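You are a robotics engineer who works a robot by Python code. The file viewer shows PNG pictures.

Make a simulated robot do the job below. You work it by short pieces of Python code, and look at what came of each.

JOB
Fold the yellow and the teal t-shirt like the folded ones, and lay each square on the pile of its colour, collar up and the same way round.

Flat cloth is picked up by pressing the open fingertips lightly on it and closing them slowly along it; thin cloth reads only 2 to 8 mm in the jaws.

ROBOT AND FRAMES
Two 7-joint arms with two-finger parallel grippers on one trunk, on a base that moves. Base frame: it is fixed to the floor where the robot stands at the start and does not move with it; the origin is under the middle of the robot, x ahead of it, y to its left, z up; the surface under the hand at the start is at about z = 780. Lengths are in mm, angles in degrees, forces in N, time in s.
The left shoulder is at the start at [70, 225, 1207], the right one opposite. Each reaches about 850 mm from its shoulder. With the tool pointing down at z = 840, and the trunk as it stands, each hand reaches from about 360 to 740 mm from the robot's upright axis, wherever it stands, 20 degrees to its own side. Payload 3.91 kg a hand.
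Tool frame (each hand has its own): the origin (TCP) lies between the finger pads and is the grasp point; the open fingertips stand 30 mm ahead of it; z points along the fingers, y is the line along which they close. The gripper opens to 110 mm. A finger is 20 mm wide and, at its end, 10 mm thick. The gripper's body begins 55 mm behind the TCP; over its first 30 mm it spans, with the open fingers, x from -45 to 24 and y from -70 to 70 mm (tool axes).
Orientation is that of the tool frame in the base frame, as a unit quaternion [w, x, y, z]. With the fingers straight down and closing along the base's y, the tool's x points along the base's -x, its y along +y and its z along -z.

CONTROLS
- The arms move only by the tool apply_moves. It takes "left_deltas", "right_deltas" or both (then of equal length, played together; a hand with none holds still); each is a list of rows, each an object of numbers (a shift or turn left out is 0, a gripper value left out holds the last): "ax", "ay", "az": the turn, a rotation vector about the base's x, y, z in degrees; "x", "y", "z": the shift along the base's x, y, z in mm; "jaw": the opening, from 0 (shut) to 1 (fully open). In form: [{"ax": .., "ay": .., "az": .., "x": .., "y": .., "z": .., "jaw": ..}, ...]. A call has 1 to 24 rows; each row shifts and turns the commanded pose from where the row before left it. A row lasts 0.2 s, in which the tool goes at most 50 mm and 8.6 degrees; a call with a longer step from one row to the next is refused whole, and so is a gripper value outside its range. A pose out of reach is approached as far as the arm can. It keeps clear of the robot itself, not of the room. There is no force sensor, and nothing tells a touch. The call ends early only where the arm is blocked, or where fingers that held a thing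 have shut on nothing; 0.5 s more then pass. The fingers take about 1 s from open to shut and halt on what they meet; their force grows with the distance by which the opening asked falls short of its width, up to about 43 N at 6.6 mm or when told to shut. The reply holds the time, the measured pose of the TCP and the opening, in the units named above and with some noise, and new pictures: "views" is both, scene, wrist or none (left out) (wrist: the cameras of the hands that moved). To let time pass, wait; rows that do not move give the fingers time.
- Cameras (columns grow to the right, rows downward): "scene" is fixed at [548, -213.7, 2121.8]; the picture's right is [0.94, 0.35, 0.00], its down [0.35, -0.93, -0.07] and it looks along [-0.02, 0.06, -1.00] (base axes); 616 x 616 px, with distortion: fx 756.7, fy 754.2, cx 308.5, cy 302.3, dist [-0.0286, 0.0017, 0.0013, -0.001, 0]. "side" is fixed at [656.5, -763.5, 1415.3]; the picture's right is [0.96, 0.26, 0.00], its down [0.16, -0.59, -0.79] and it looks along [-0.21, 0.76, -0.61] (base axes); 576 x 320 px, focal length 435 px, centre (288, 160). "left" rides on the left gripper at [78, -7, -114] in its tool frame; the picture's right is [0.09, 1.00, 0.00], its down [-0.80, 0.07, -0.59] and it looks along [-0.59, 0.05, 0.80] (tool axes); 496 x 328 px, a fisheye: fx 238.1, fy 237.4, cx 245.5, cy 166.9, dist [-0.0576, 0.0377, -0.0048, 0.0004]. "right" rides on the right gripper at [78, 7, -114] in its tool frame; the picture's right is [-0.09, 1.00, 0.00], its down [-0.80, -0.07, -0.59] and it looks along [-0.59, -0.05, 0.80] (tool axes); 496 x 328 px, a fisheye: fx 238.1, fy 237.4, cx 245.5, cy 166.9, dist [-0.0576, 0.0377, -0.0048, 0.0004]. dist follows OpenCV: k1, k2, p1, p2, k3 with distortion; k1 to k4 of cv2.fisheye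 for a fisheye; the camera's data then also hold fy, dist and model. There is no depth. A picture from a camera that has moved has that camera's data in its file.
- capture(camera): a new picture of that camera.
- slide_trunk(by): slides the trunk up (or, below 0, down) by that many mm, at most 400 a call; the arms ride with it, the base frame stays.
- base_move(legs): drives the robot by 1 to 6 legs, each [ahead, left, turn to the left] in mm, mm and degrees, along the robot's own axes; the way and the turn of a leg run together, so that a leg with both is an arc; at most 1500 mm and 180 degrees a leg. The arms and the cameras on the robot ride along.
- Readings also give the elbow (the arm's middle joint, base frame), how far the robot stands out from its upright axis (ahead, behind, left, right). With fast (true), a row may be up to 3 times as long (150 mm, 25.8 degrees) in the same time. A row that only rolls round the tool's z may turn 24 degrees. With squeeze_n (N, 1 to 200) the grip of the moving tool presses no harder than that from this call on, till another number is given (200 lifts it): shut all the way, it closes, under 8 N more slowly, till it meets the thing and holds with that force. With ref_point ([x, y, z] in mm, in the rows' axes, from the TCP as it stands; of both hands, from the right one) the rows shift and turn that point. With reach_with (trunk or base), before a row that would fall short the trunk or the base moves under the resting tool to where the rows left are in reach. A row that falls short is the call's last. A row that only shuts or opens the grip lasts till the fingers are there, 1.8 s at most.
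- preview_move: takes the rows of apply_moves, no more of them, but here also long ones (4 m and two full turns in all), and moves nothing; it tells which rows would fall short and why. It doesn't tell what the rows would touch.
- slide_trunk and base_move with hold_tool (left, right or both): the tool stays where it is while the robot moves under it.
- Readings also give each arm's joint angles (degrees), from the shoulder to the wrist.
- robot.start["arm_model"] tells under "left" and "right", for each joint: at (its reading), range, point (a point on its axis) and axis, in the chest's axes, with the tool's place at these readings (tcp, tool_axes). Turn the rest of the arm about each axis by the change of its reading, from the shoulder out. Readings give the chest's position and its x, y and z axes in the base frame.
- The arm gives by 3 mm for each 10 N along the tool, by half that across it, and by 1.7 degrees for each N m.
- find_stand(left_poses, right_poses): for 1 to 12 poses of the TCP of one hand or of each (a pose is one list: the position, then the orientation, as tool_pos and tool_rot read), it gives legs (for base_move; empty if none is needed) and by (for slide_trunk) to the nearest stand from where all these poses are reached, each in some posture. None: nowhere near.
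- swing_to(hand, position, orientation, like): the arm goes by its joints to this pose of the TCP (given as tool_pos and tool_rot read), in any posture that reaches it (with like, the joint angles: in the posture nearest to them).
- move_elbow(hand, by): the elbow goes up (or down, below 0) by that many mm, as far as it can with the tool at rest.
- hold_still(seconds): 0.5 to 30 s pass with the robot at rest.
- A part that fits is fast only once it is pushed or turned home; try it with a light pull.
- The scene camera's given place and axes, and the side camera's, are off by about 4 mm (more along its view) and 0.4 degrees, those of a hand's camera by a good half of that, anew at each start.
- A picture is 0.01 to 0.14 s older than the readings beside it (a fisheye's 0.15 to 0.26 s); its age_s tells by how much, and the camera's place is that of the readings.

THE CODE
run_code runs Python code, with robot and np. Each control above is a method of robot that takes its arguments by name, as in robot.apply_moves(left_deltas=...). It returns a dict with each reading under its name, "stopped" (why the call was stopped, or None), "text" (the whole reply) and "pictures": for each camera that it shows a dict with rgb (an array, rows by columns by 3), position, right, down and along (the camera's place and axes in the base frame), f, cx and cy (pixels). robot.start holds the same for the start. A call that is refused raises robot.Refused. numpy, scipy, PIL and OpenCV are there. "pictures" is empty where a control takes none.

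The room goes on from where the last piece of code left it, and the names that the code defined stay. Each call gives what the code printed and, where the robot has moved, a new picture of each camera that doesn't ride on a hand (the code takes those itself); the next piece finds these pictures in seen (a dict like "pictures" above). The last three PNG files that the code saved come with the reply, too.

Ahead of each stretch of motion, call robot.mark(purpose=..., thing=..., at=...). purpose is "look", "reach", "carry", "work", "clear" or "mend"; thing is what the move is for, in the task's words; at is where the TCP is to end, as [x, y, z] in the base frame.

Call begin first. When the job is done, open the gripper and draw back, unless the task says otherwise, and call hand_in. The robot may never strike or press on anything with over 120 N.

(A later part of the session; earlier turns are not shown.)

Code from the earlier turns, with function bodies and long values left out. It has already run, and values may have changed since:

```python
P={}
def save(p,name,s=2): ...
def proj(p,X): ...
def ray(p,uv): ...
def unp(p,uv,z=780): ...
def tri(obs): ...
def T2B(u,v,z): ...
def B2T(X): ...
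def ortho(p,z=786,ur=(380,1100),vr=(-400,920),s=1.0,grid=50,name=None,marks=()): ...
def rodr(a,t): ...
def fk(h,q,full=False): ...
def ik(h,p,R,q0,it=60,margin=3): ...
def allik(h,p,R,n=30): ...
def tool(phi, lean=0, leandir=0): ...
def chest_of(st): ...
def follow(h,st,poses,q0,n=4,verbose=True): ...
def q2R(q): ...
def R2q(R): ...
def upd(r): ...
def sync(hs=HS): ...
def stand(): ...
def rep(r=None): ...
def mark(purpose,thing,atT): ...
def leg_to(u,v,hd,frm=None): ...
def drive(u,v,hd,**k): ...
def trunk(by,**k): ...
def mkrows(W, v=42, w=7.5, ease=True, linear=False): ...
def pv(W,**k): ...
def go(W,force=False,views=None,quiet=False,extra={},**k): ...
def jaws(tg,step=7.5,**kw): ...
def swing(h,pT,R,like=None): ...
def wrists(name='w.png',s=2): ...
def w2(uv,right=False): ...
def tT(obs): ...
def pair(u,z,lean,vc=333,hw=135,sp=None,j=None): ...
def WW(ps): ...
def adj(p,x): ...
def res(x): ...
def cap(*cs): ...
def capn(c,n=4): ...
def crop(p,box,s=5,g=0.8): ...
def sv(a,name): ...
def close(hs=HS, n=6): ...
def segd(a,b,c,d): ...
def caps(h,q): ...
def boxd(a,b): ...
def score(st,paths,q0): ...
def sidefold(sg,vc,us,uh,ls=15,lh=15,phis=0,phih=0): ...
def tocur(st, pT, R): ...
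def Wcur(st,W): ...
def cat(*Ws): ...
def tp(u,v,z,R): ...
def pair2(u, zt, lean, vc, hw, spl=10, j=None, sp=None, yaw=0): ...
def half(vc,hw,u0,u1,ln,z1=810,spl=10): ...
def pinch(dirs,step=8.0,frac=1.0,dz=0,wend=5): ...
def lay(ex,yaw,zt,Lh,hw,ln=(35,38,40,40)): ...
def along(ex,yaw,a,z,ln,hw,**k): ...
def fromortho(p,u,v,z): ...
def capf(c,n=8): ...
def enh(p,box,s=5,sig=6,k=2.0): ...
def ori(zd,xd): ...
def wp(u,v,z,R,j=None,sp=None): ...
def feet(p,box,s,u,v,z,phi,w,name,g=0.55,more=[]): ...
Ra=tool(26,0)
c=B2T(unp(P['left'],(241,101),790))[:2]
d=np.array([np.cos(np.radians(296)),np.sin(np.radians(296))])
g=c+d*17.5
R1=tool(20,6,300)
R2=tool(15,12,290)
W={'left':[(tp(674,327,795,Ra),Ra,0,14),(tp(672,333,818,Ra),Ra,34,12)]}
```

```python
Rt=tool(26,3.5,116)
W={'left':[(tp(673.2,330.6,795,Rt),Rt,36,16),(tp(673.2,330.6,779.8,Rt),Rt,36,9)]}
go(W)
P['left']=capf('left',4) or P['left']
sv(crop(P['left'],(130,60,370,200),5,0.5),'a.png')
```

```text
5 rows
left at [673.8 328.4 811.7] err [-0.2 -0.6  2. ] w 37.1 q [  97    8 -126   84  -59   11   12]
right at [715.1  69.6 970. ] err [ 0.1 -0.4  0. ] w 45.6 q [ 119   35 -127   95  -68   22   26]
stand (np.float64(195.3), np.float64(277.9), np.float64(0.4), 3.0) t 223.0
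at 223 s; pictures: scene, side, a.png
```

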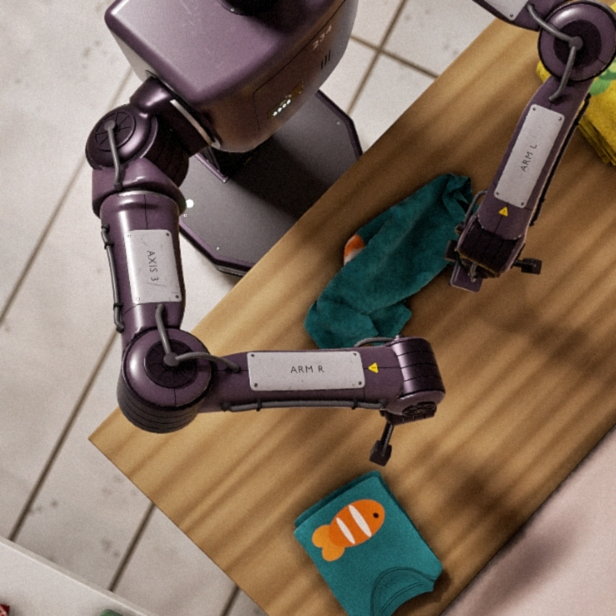

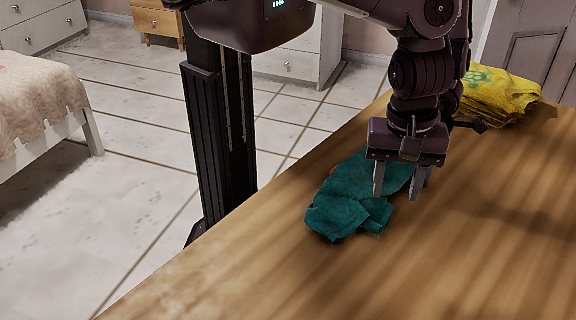

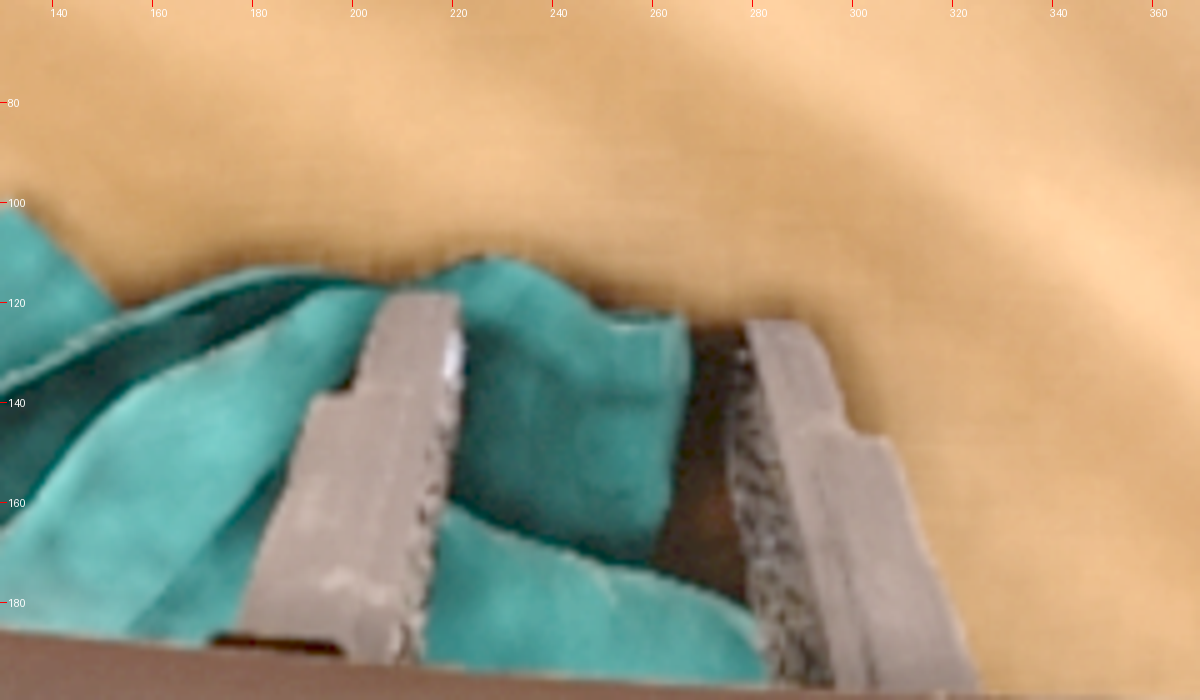

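```python
pinch({'left':(np.cos(np.radians(116)),np.sin(np.radians(116)))})
P['left']=capf('left',4) or P['left']
sv(crop(P['left'],(130,60,370,200),5,0.5),'a.png')
```

```text
left at [667.4 342.1 812.4] err [ 0.2 -0.8  2.7] w 3.1 q [  97   10 -126   87  -59    9   12]
right at [714.9  69.8 970.3] err [-0.1 -0.2  0.3] w 45.6 q [ 119   35 -127   95  -68   22   26]
stand (np.float64(195.3), np.float64(277.9), np.float64(0.4), 3.0) t 224.9
at 225 s; pictures: scene, side, a.png
```

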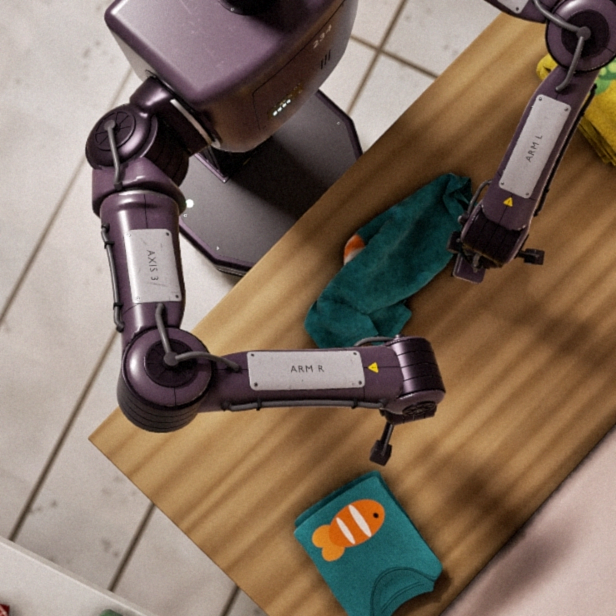

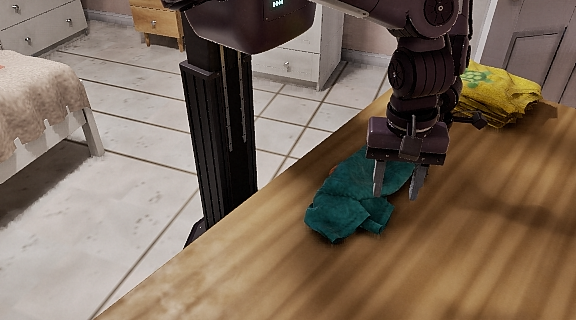

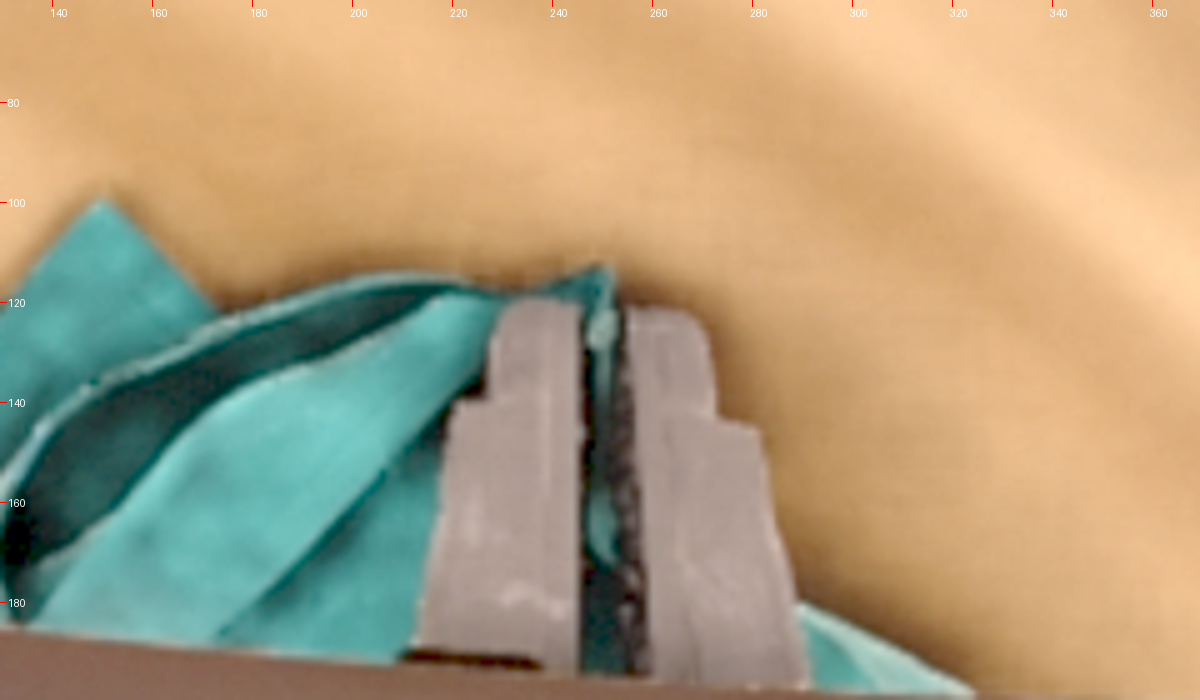

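```python
R1=tool(20,6,300); R2=tool(15,12,290)
W={'left':[wp(662,348,825,Ra,0,20),wp(610,395,885,R1,0,32),wp(520,515,915,R2,0,32)],
   'right':[((715,72,970),tool(300,0),46,10),((715,110,960),tool(310,0),46,25),((705,240,930),tool(335,0),46,32)]}
mark('work','teal t-shirt',(520,515,945))
go(W)
for c_ in ['scene','side','left','right']: P[c_]=capf(c_,4) or P[c_]
sv(crop(P['side'],(290,60,490,260),5,0.55),'a.png')
wrists()
```

```text
15 rows
left at [517.8 521.7 944.7] err [-0.1  0.9  0.4] w 3.1 q [ 121   81 -124  140  -73    3  -16]
right at [704.8 240.4 930.6] err [-0.2  0.4  0.6] w 45.6 q [ 112   10 -123   87  -62   23   11]
stand (np.float64(195.3), np.float64(277.9), np.float64(0.4), 1.3) t 229.0
at 229 s; pictures: scene, side, a.png, w.png
```

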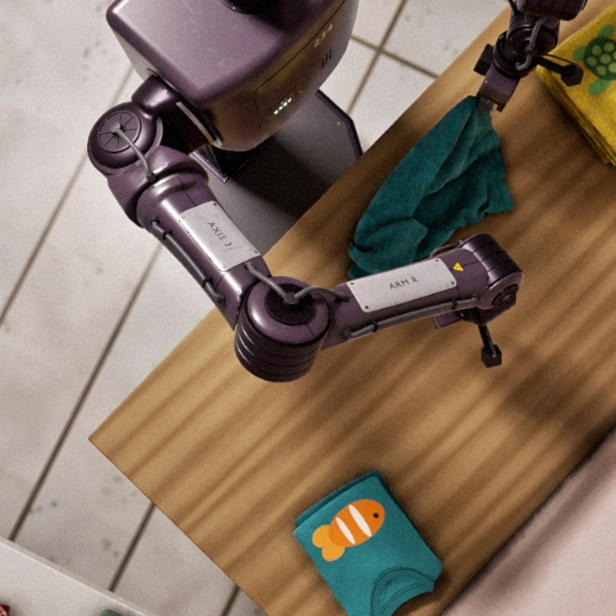

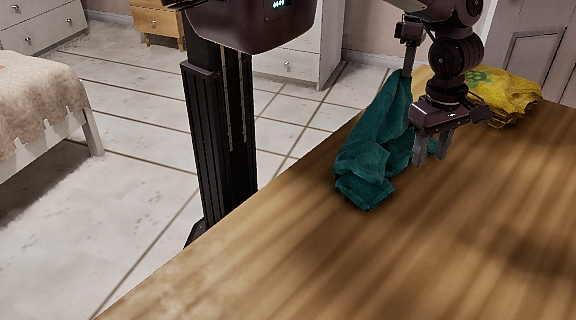

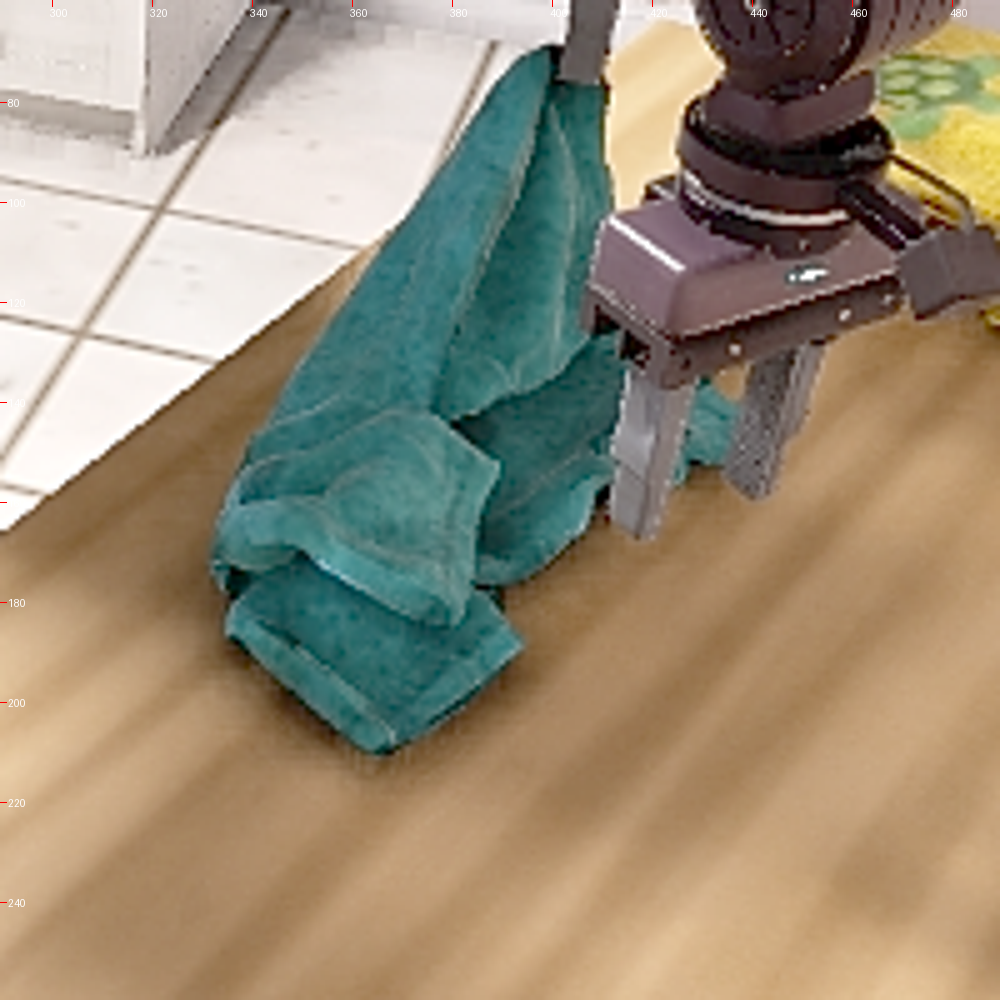

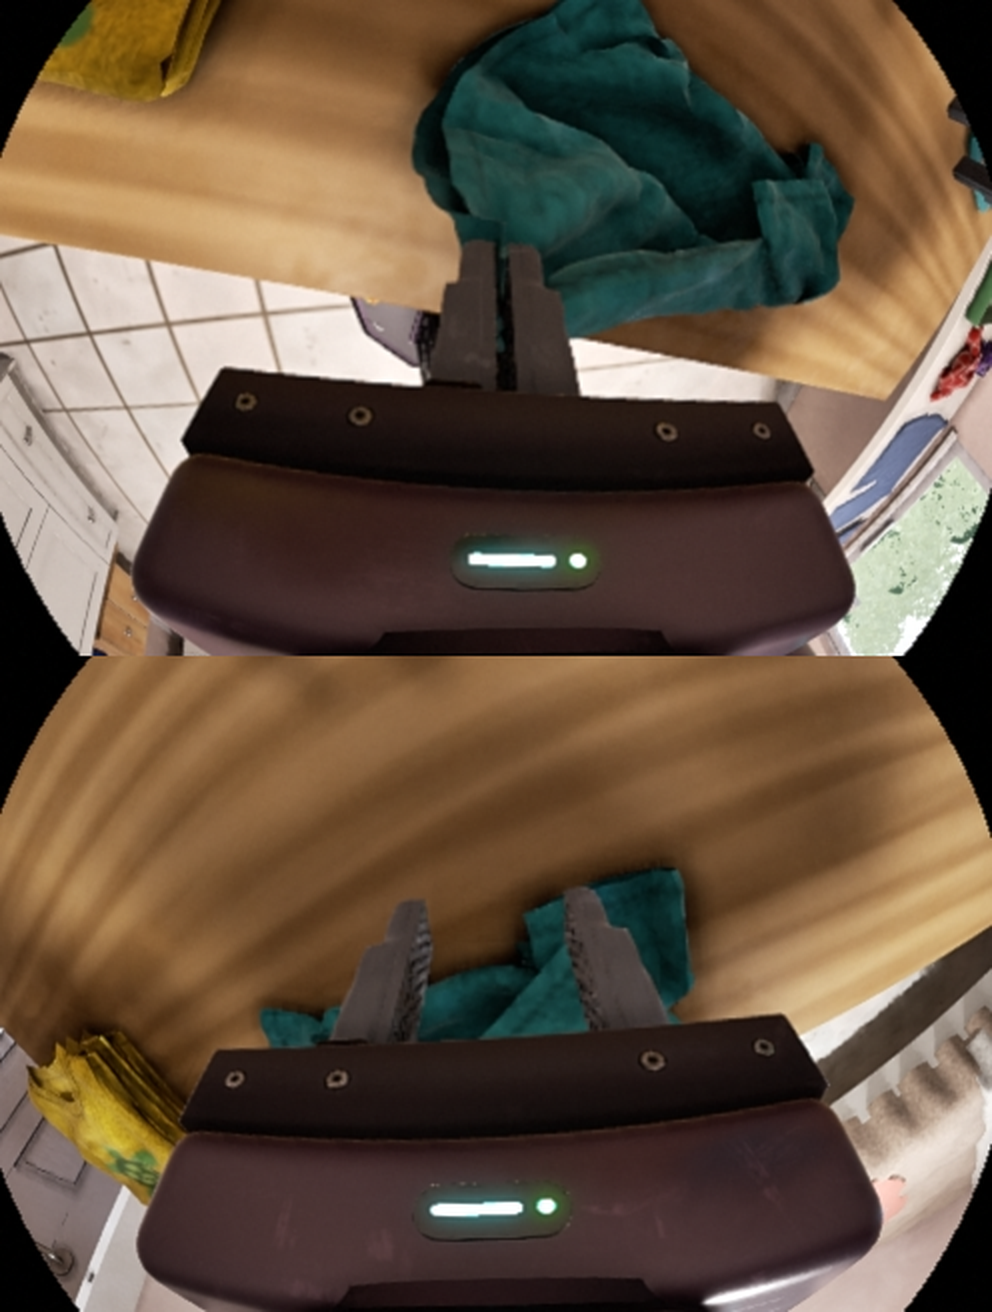

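```python
sv(crop(P['scene'],(440,140,540,250),9,0.55),'a.png')
for n,px in [('B',(512.5,209)),('seam',(497,212)),('seam2',(486,213)),('hem',(508,185))]: print(n,B2T(unp(P['scene'],px,783)).round(1))
print(tT([(P['scene'],(512.5,209)),(P['right'],w2((262,1010),True))]))
for ph in (0,315,270):
  for le in (0,8):
    R=tool(ph,le,80)
    W={'right':[wp(690,360,890,tool((335+(ph if ph else 360))/2,le,80),46,35),wp(665,445,830,R,46,30),wp(665,445,780.5,R,46,20)]}
    print(ph,le,pv(W))
```

```text
B [675.9 467.3 783. ]
seam [659.2 443.9 783. ]
seam2 [646.  428.9 783. ]
hem [640.4 494.4 783. ]
(array([676.2, 469.2, 777.1]), [array([-0.,  0.]), array([-0.1, -0. ])])
0 0 (11, "right hand would fall short: row 7, 9, 10, 11 (row 7: the arm would meet the robot's body; short by 19.0 mm and 2.0 degrees; no clear posture reaches the last pose from here; it does with the base 100.0 mm ahead and 0.0 to the left; it does with the tool turned by [14.0, -6.0, 0.0] degrees about the base axes; with reach_with the robot looks for a place from which the rows are in reach)")
0 8 (11, 'every row is in reach')
315 0 (11, "right hand would fall short: row 7, 9, 10, 11 (row 7: the arm would meet the robot's body; short by 18.0 mm and 2.0 degrees; no clear posture reaches the last pose from here; it does with the base 100.0 mm ahead and 0.0 to the left; it does with the tool turned by [6.0, -14.0, 0.0] degrees about the base axes; with reach_with the robot looks for a place from which the rows are in reach)")
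315 8 (11, 'every row is in reach')
270 0 (13, "right hand would fall short: row 9, 11, 12, 13 (row 9: the arm would meet the robot's body; short by 16.0 mm and 5.0 degrees; no clear posture reaches the last pose from here; it does with the base 100.0 mm ahead and 0.0 to the left; it does with the tool turned by [14.0, -6.0, 0.0] degrees about the base axes; with reach_with the robot looks for a place from which the rows are in reach)")
270 8 (13, 'every row is in reach')
at 229 s; pictures: scene, side, a.png
```

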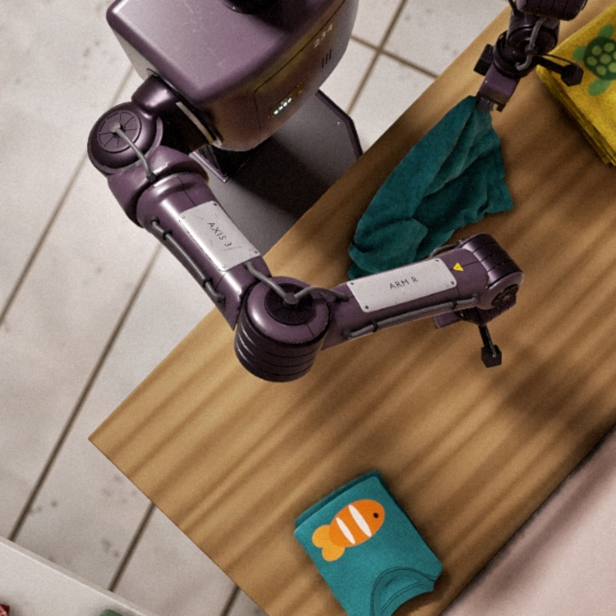

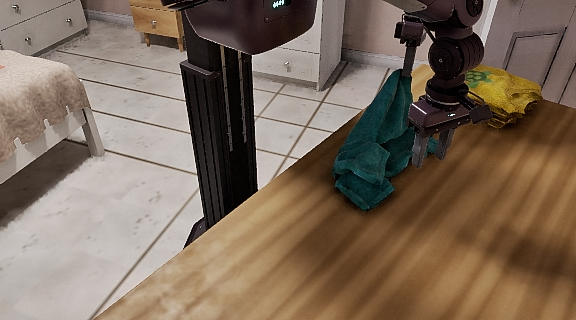

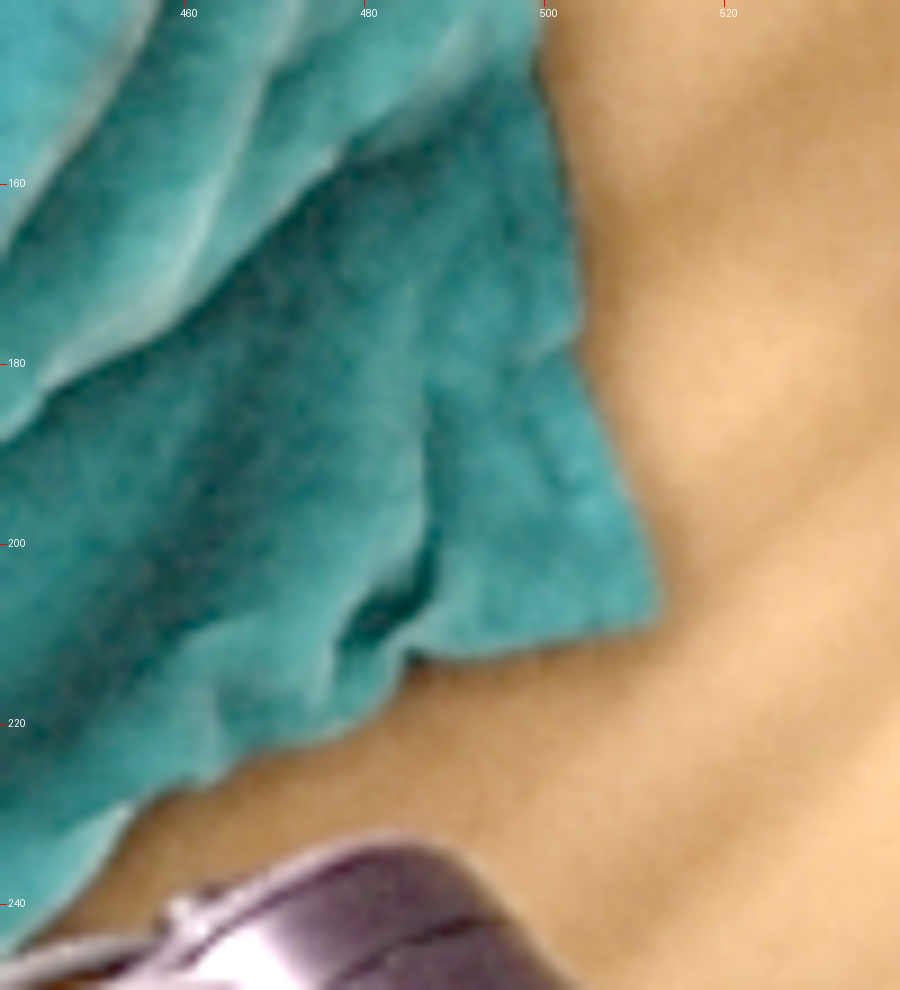

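```python
def e(a): return np.array([np.cos(np.radians(a)),np.sin(np.radians(a))])
Bc=np.array([676,468.]); g=Bc+13*e(233)+15*e(143)
Rb=tool(53,9.5,75)
W={'right':[wp(690,370,880,tool(15,7,75),40,36),wp(g[0]+2,g[1]-4,835,Rb,40,30)]}
W2={'right':[wp(g[0],g[1],800,Rb,40,20),wp(g[0],g[1],781.5,Rb,40,10)]}
print(g,pv(W),pv(cat(W,W2)))
mark('reach','second hem corner of the teal t-shirt',(g[0],g[1],812))
go(W)
P['right']=capf('right',4) or P['right']
feet(P['right'],(150,50,350,200),6,g[0],g[1],783,53,40,'a.png')
```

```text
[656.19687205 466.64496372] (12, 'every row is in reach') (16, 'every row is in reach')
12 rows
left at [517.8 521.7 944.7] err [-0.1  0.9  0.4] w 3.1 q [ 121   81 -124  140  -73    3  -16]
right at [656.6 458.4 864.5] err [-0.4  0.6 -0.1] w 39.8 q [  99  -18 -120   66  -52   18  -53]
stand (np.float64(195.3), np.float64(277.9), np.float64(0.4), 1.1) t 231.9
at 232 s; pictures: scene, side, a.png
```

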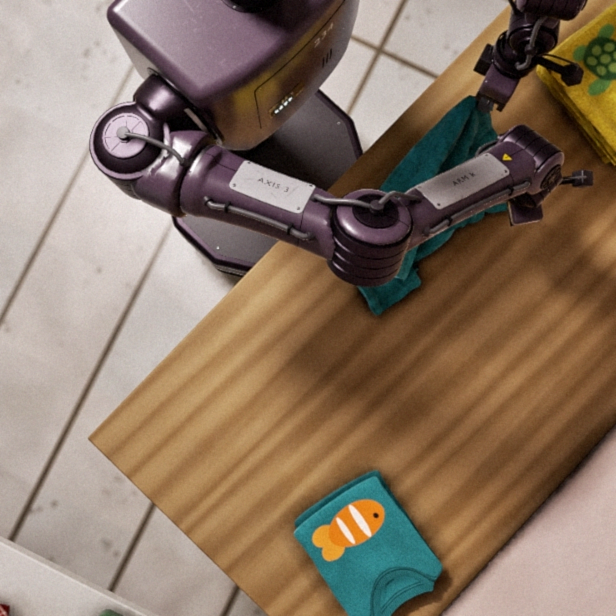

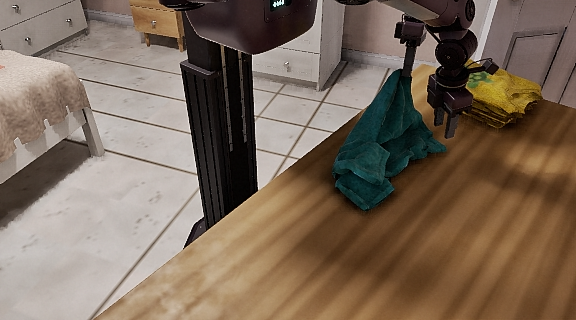

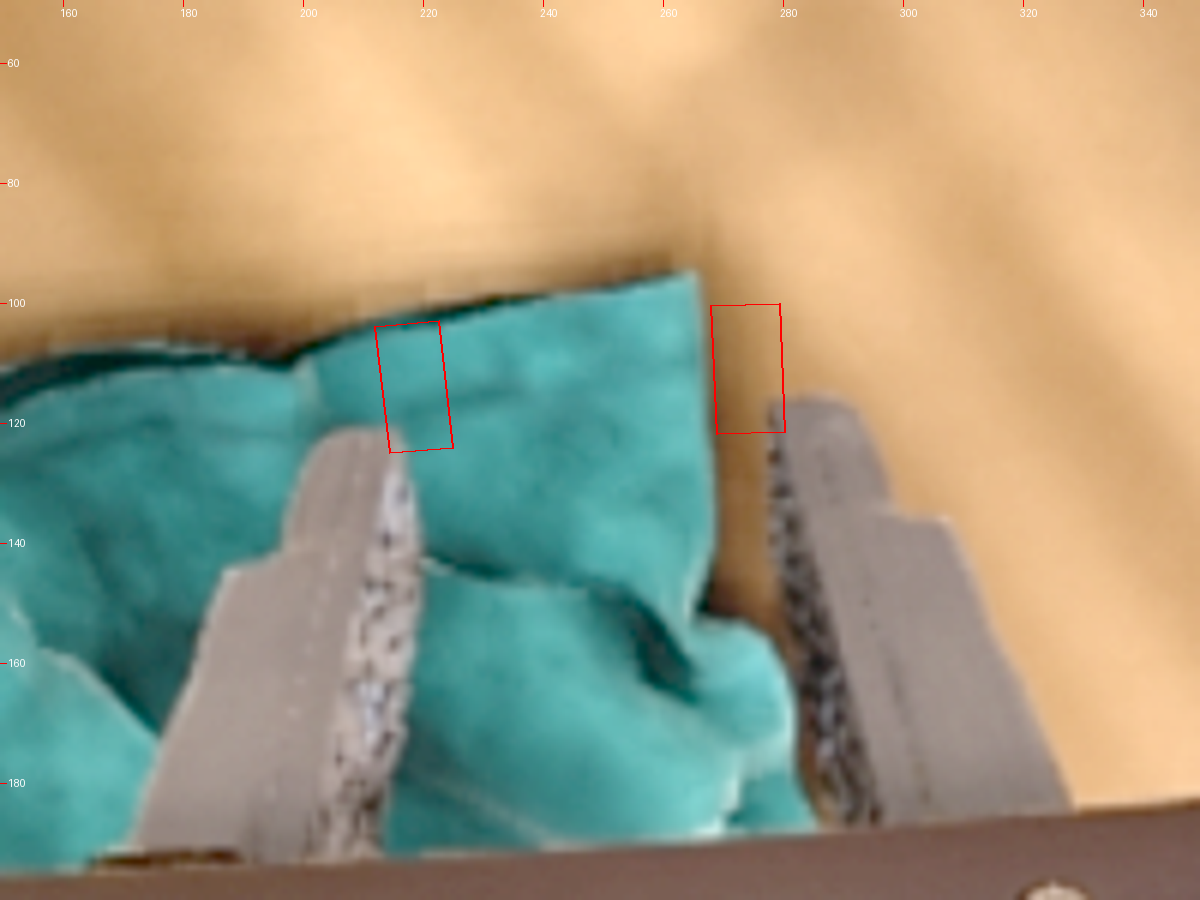

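```python
g=g+2.5*e(323)+2*e(233)
W2={'right':[wp(g[0],g[1],800,Rb,40,20),wp(g[0],g[1],780.8,Rb,40,10)]}
go(W2)
pinch({'right':tuple(e(143))})
P['right']=capf('right',4) or P['right']
sv(crop(P['right'],(130,60,370,200),5,0.5),'a.png')
```

```text
5 rows
left at [517.2 521.7 944.9] err [-0.6  0.8  0.6] w 3.1 q [ 121   81 -124  140  -73    4  -16]
right at [655.4 459.5 812.7] err [-0.3  0.7  2.3] w 39.8 q [  89  -19 -119   59  -54   12  -59]
stand (np.float64(195.3), np.float64(277.9), np.float64(0.4), 0.7) t 233.1
left at [517.5 521.8 944.7] err [-0.4  1.   0.4] w 3.1 q [ 121   81 -124  140  -73    4  -16]
right at [642.8 469.5 812.8] err [1.1 0.2 2.4] w 3.1 q [  88  -20 -119   60  -55   11  -58]
stand (np.float64(195.3), np.float64(277.9), np.float64(0.4), 0.5) t 234.6
at 235 s; pictures: scene, side, a.png
```

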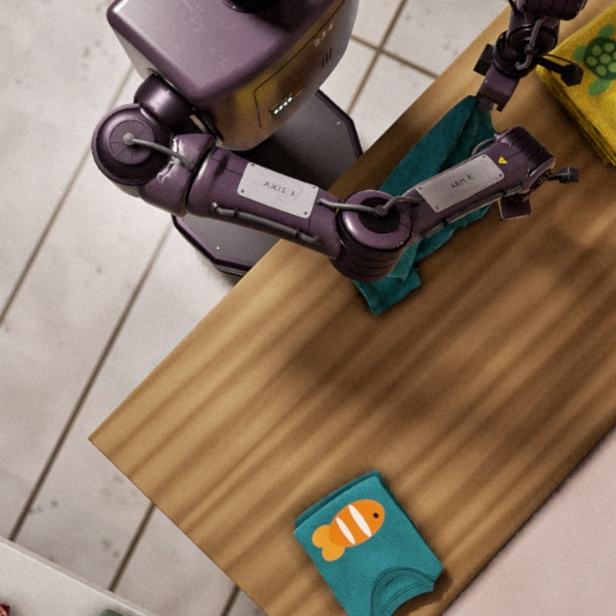

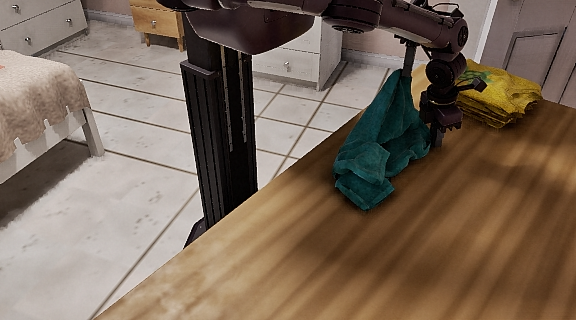

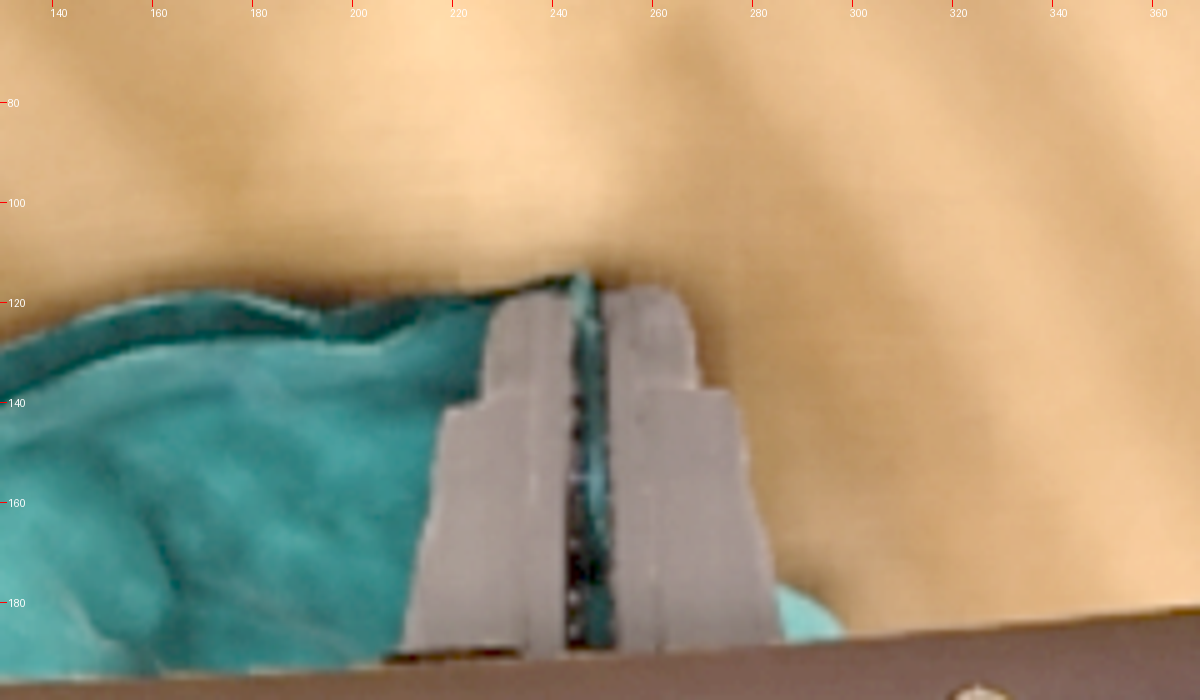

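```python
def hp(u,z,vc,hw,zd,cam=(1,0,0.8),j=0,sp=None):
    o={}
    for h,s in (('left',1),('right',-1)):
        R=ori((zd[0],-s*zd[1],zd[2]),(cam[0],-s*cam[1],cam[2])); o[h]=[(tp(u,vc+s*hw,z,R),R,j,sp)]
    return o
def catn(*Ws):
    o={'left':[],'right':[]}
    for w in Ws:
        for h in o: o[h]+=list(w[h])
    return o
vc=283
Wa={'left':[wp(522,512,935,tool(12,14,290),0,20),wp(520,470,1060,ori((0.2,-0.4,-0.9),(1,0,0.3)),0,36)],
    'right':[wp(640,455,840,tool(45,10,75),0,24),wp(600,300,1020,ori((0.2,0.35,-0.9),(1,0.2,0.3)),0,40)]}
for u0,zd in [(490,(0.45,0.65,-0.6)),(490,(0.3,0.75,-0.55)),(470,(0.3,0.75,-0.55)),(510,(0.45,0.65,-0.6)),(490,(0.2,0.6,-0.75))]:
    Wb=catn(hp(u0+25,1170,vc+15,108,(zd[0]*.8,zd[1]*.85,-0.75),sp=38),hp(u0,1275,vc,112,zd,sp=32))
    print(u0,zd,pv(catn(Wa,Wb)))
```

```text
490 (0.45, 0.65, -0.6) (20, 'left hand would fall short: row 7, 8, 9, 10, 11, 12, 13, 14, 15, 16, 17, 18, 19, 20 (row 7: joint 4 at its end (1 is at the shoulder); short by 9.0 mm and 1.0 degrees; another posture of the arm reaches the last pose; with reach_with the robot looks for a place from which the rows are in reach)\nright hand would fall short: row 15, 16, 17, 18 (row 15: joint 4, 5 at its end (1 is at the shoulder); short by 25.0 mm and 2.0 degrees; another posture of the arm reaches the last pose; with reach_with the robot looks for a place from which the rows are in reach)')
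490 (0.3, 0.75, -0.55) (20, 'left hand would fall short: row 7, 8, 9, 10, 11, 12, 13, 14, 15, 16, 17, 18, 19, 20 (row 7: joint 4 at its end (1 is at the shoulder); short by 10.0 mm and 2.0 degrees; another posture of the arm reaches the last pose; with reach_with the robot looks for a place from which the rows are in reach)')
470 (0.3, 0.75, -0.55) (20, 'left hand would fall short: row 7, 8, 9, 10, 11, 12, 13, 14, 15, 16, 17, 18, 19, 20 (row 7: joint 4 at its end (1 is at the shoulder); short by 10.0 mm and 2.0 degrees; another posture of the arm reaches the last pose; with reach_with the robot looks for a place from which the rows are in reach)\nright hand would fall short: row 15, 16, 17, 18 (row 15: joint 4, 5 at its end (1 is at the shoulder); short by 27.0 mm and 2.0 degrees; another posture of the arm reaches the last pose; with reach_with the robot looks for a place from which the rows are in reach)')
510 (0.45, 0.65, -0.6) (20, 'left hand would fall short: row 7, 8, 9, 10, 11, 12, 13, 14, 15, 16, 17, 18, 19, 20 (row 7: joint 4 at its end (1 is at the shoulder); short by 10.0 mm and 2.0 degrees; another posture of the arm reaches the last pose; with reach_with the robot looks for a place from which the rows are in reach)\nright hand would fall short: row 16 (row 16: joint 4, 5 at its end (1 is at the shoulder); short by 17.0 mm and 2.0 degrees; another posture of the arm reaches the last pose; with reach_with the robot looks for a place from which the rows are in reach)')
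490 (0.2, 0.6, -0.75) (20, 'left hand would fall short: row 7, 8, 9, 10, 11, 12, 14, 15 (row 7: joint 4 at its end (1 is at the shoulder); short by 10.0 mm and 2.0 degrees; another posture of the arm reaches the last pose; with reach_with the robot looks for a place from which the rows are in reach)')
at 235 s; pictures: scene, side
```

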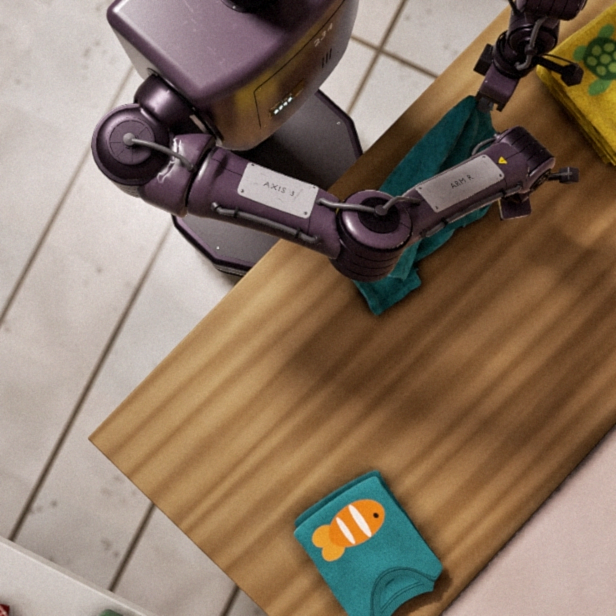

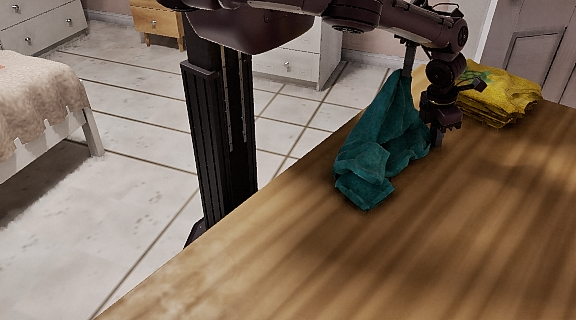

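```python
for u0,zd in [(480,(0.0,0.6,-0.8)),(480,(-0.1,0.65,-0.75)),(490,(0.1,0.65,-0.75)),(460,(-0.15,0.7,-0.7)),(480,(0,0.45,-0.89))]:
    Wa={'left':[wp(530,505,945,tool(12,12,280),0,20),wp(540,450,1060,ori((0.0,-0.3,-0.95),(1,0,0.1)),0,36)],
    'right':[wp(640,455,840,tool(45,10,75),0,24),wp(600,290,1020,ori((0.05,0.3,-0.95),(1,0.2,0.1)),0,40)]}
    Wb=catn(hp(u0+35,1170,vc+12,108,(zd[0]*.8,zd[1]*.8,-0.87),cam=(1,0,0.1),sp=38),hp(u0,1275,vc,112,zd,cam=(1,0,0.1),sp=32))
    print(u0,zd,pv(catn(Wa,Wb)))
```

```text
480 (0.0, 0.6, -0.8) (20, 'every row is in reach')
480 (-0.1, 0.65, -0.75) (20, 'every row is in reach')
490 (0.1, 0.65, -0.75) (20, 'every row is in reach')
460 (-0.15, 0.7, -0.7) (20, 'every row is in reach')
480 (0, 0.45, -0.89) (20, 'every row is in reach')
at 235 s; pictures: scene, side
```

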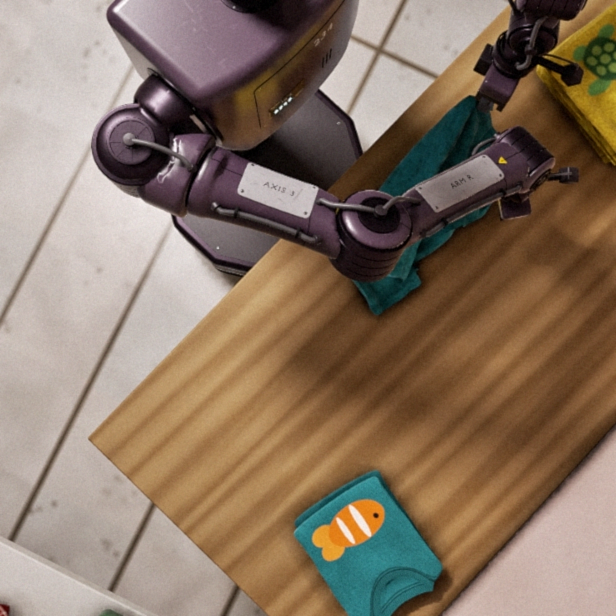

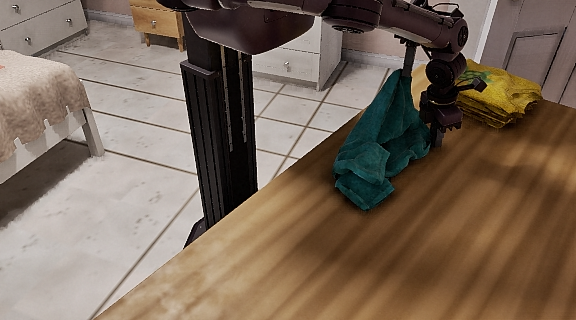

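```python
u0,zd=487,(0.08,0.65,-0.75)
Wa={'left':[wp(530,505,945,tool(12,12,280),0,20),wp(540,450,1060,ori((0.0,-0.3,-0.95),(1,0,0.1)),0,36)],
    'right':[wp(640,455,840,tool(45,10,75),0,24),wp(600,290,1020,ori((0.05,0.3,-0.95),(1,0.2,0.1)),0,40)]}
Wb=catn(hp(u0+35,1170,vc+12,108,(zd[0]*.8,zd[1]*.8,-0.87),cam=(1,0,0.3),sp=38),hp(u0,1275,vc,112,zd,cam=(1,0,0.6),sp=30))
W=catn(Wa,Wb); print(pv(W))
mark('carry','teal t-shirt',(u0,vc,1300))
go(W)
for c_ in ['scene','side','left','right']: P[c_]=capf(c_,2) or P[c_]
save(P['side'],'a.png',2)
wrists()
```

```text
(20, 'every row is in reach')
20 rows
left at [ 484.3  414.  1297.6] err [-0.3 -0.6  0. ] w 2.7 q [150  73 -88 128 -67  62 -15]
right at [ 484.7  150.6 1298. ] err [ 0.1 -0.9  0.4] w 2.7 q [135  71 -70 128 -74  60 -16]
stand (np.float64(195.3), np.float64(277.9), np.float64(0.4), 1.1) t 239.7
at 241 s; pictures: scene, side, a.png, w.png
```

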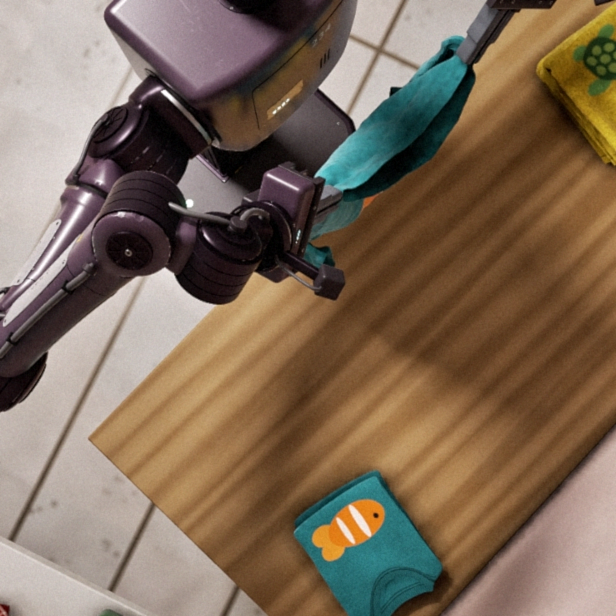

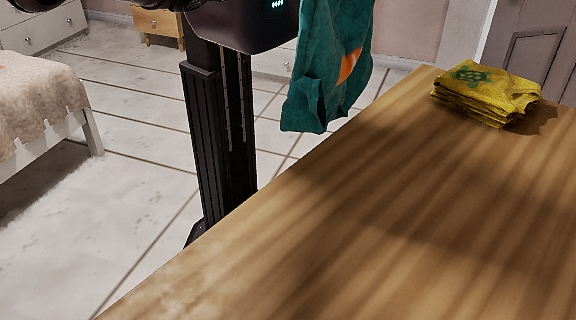

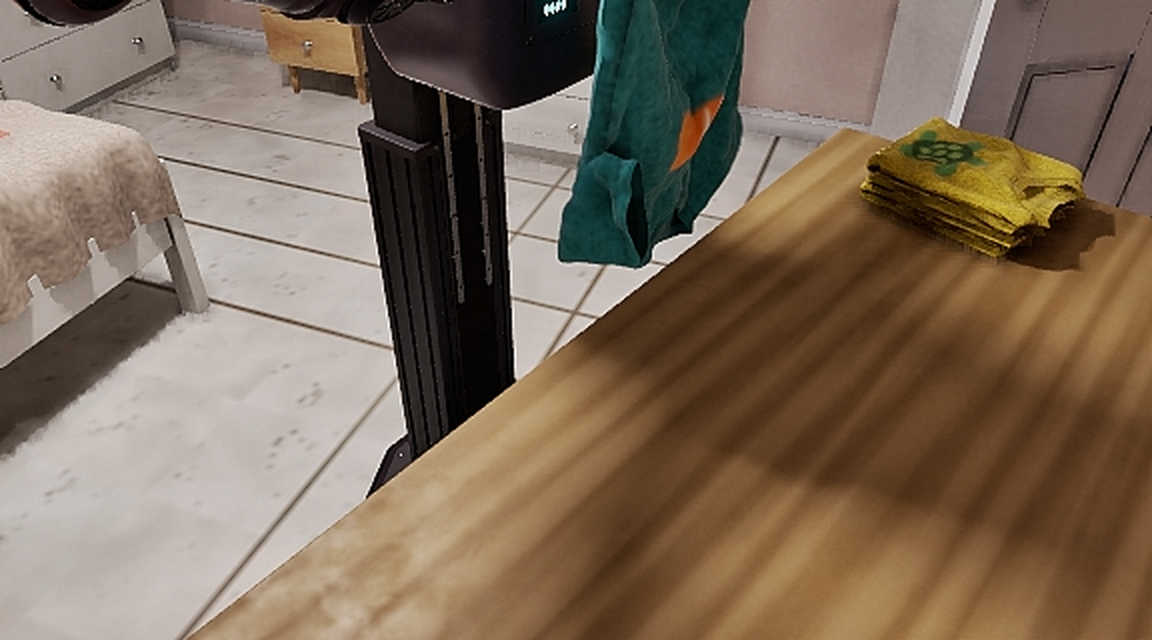

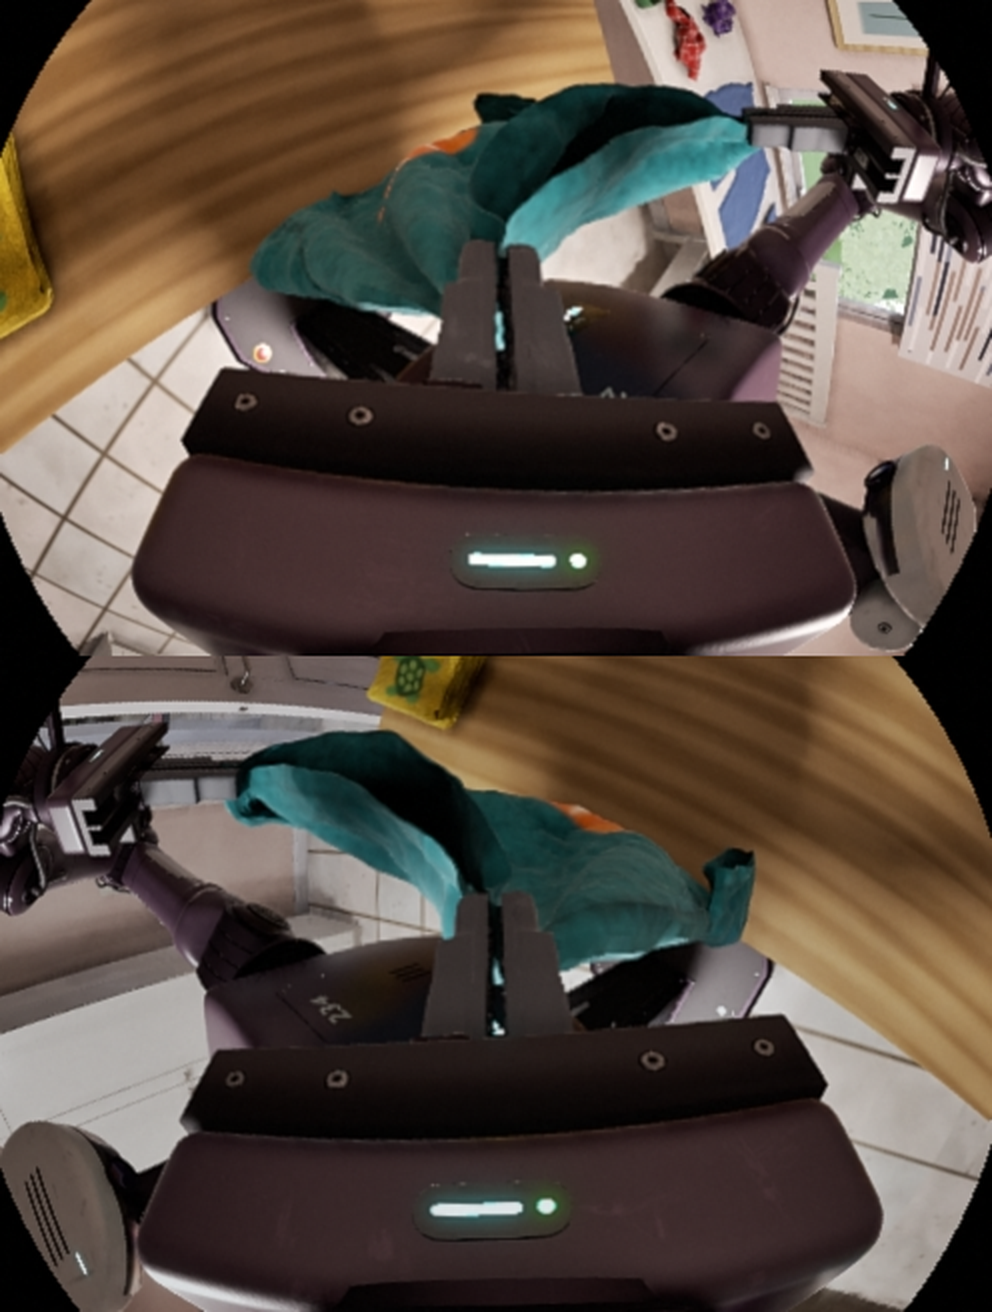

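```python
for c_ in ['scene','side','left','right']: P[c_]=capf(c_,3) or P[c_]
sv(crop(P['side'],(260,0,400,150),6,0.55),'a.png')
sv(crop(P['left'],(110,25,400,170),4,0.55),'b.png')
sv(crop(P['right'],(100,25,390,170),4,0.55),'c.png')
# front hem edge: intersect scene rays with left-camera rays along the edge
fr_l=np.array([(250,112),(237,100),(236,90),(243,72),(262,56),(285,45),(310,42),(340,45),(362,55),(374,61)],float)
from scipy.interpolate import interp1d
t=np.linspace(0,1,200); fl=interp1d(np.linspace(0,1,len(fr_l)),fr_l,axis=0)(t)
pts=[]
for s in [(360,198),(385,190),(410,174),(432,158),(447,132),(462,108),(473,82)]:
    best=min(((sum(np.linalg.norm(r) for r in tT([(P['scene'],s),(P['left'],tuple(q))])[1]),tuple(q)) for q in fl))
    X=tT([(P['scene'],s),(P['left'],best[1])])[0]; pts.append(X); print(s,X,round(best[0],1))
pts=[np.array([487,171,1275.])]+pts+[np.array([487,395,1275.])]
print(sum(np.linalg.norm(a-b) for a,b in zip(pts[:-1],pts[1:])))
```

```text
(360, 198) [ 490.   233.4 1073.3] 0.1
(385, 190) [ 512.7  250.2 1140.5] 0.1
(410, 174) [ 529.   260.9 1241.9] 0.0
(432, 158) [ 533.3  294.5 1238.1] 2.1
(447, 132) [ 530.4  308.3 1300.5] 0.0
(462, 108) [ 519.8  362.  1244.8] 0.2
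(473, 82) [ 509.5  386.4 1264.5] 0.0
622.7416026249059
at 242 s; pictures: a.png, b.png, c.png
```

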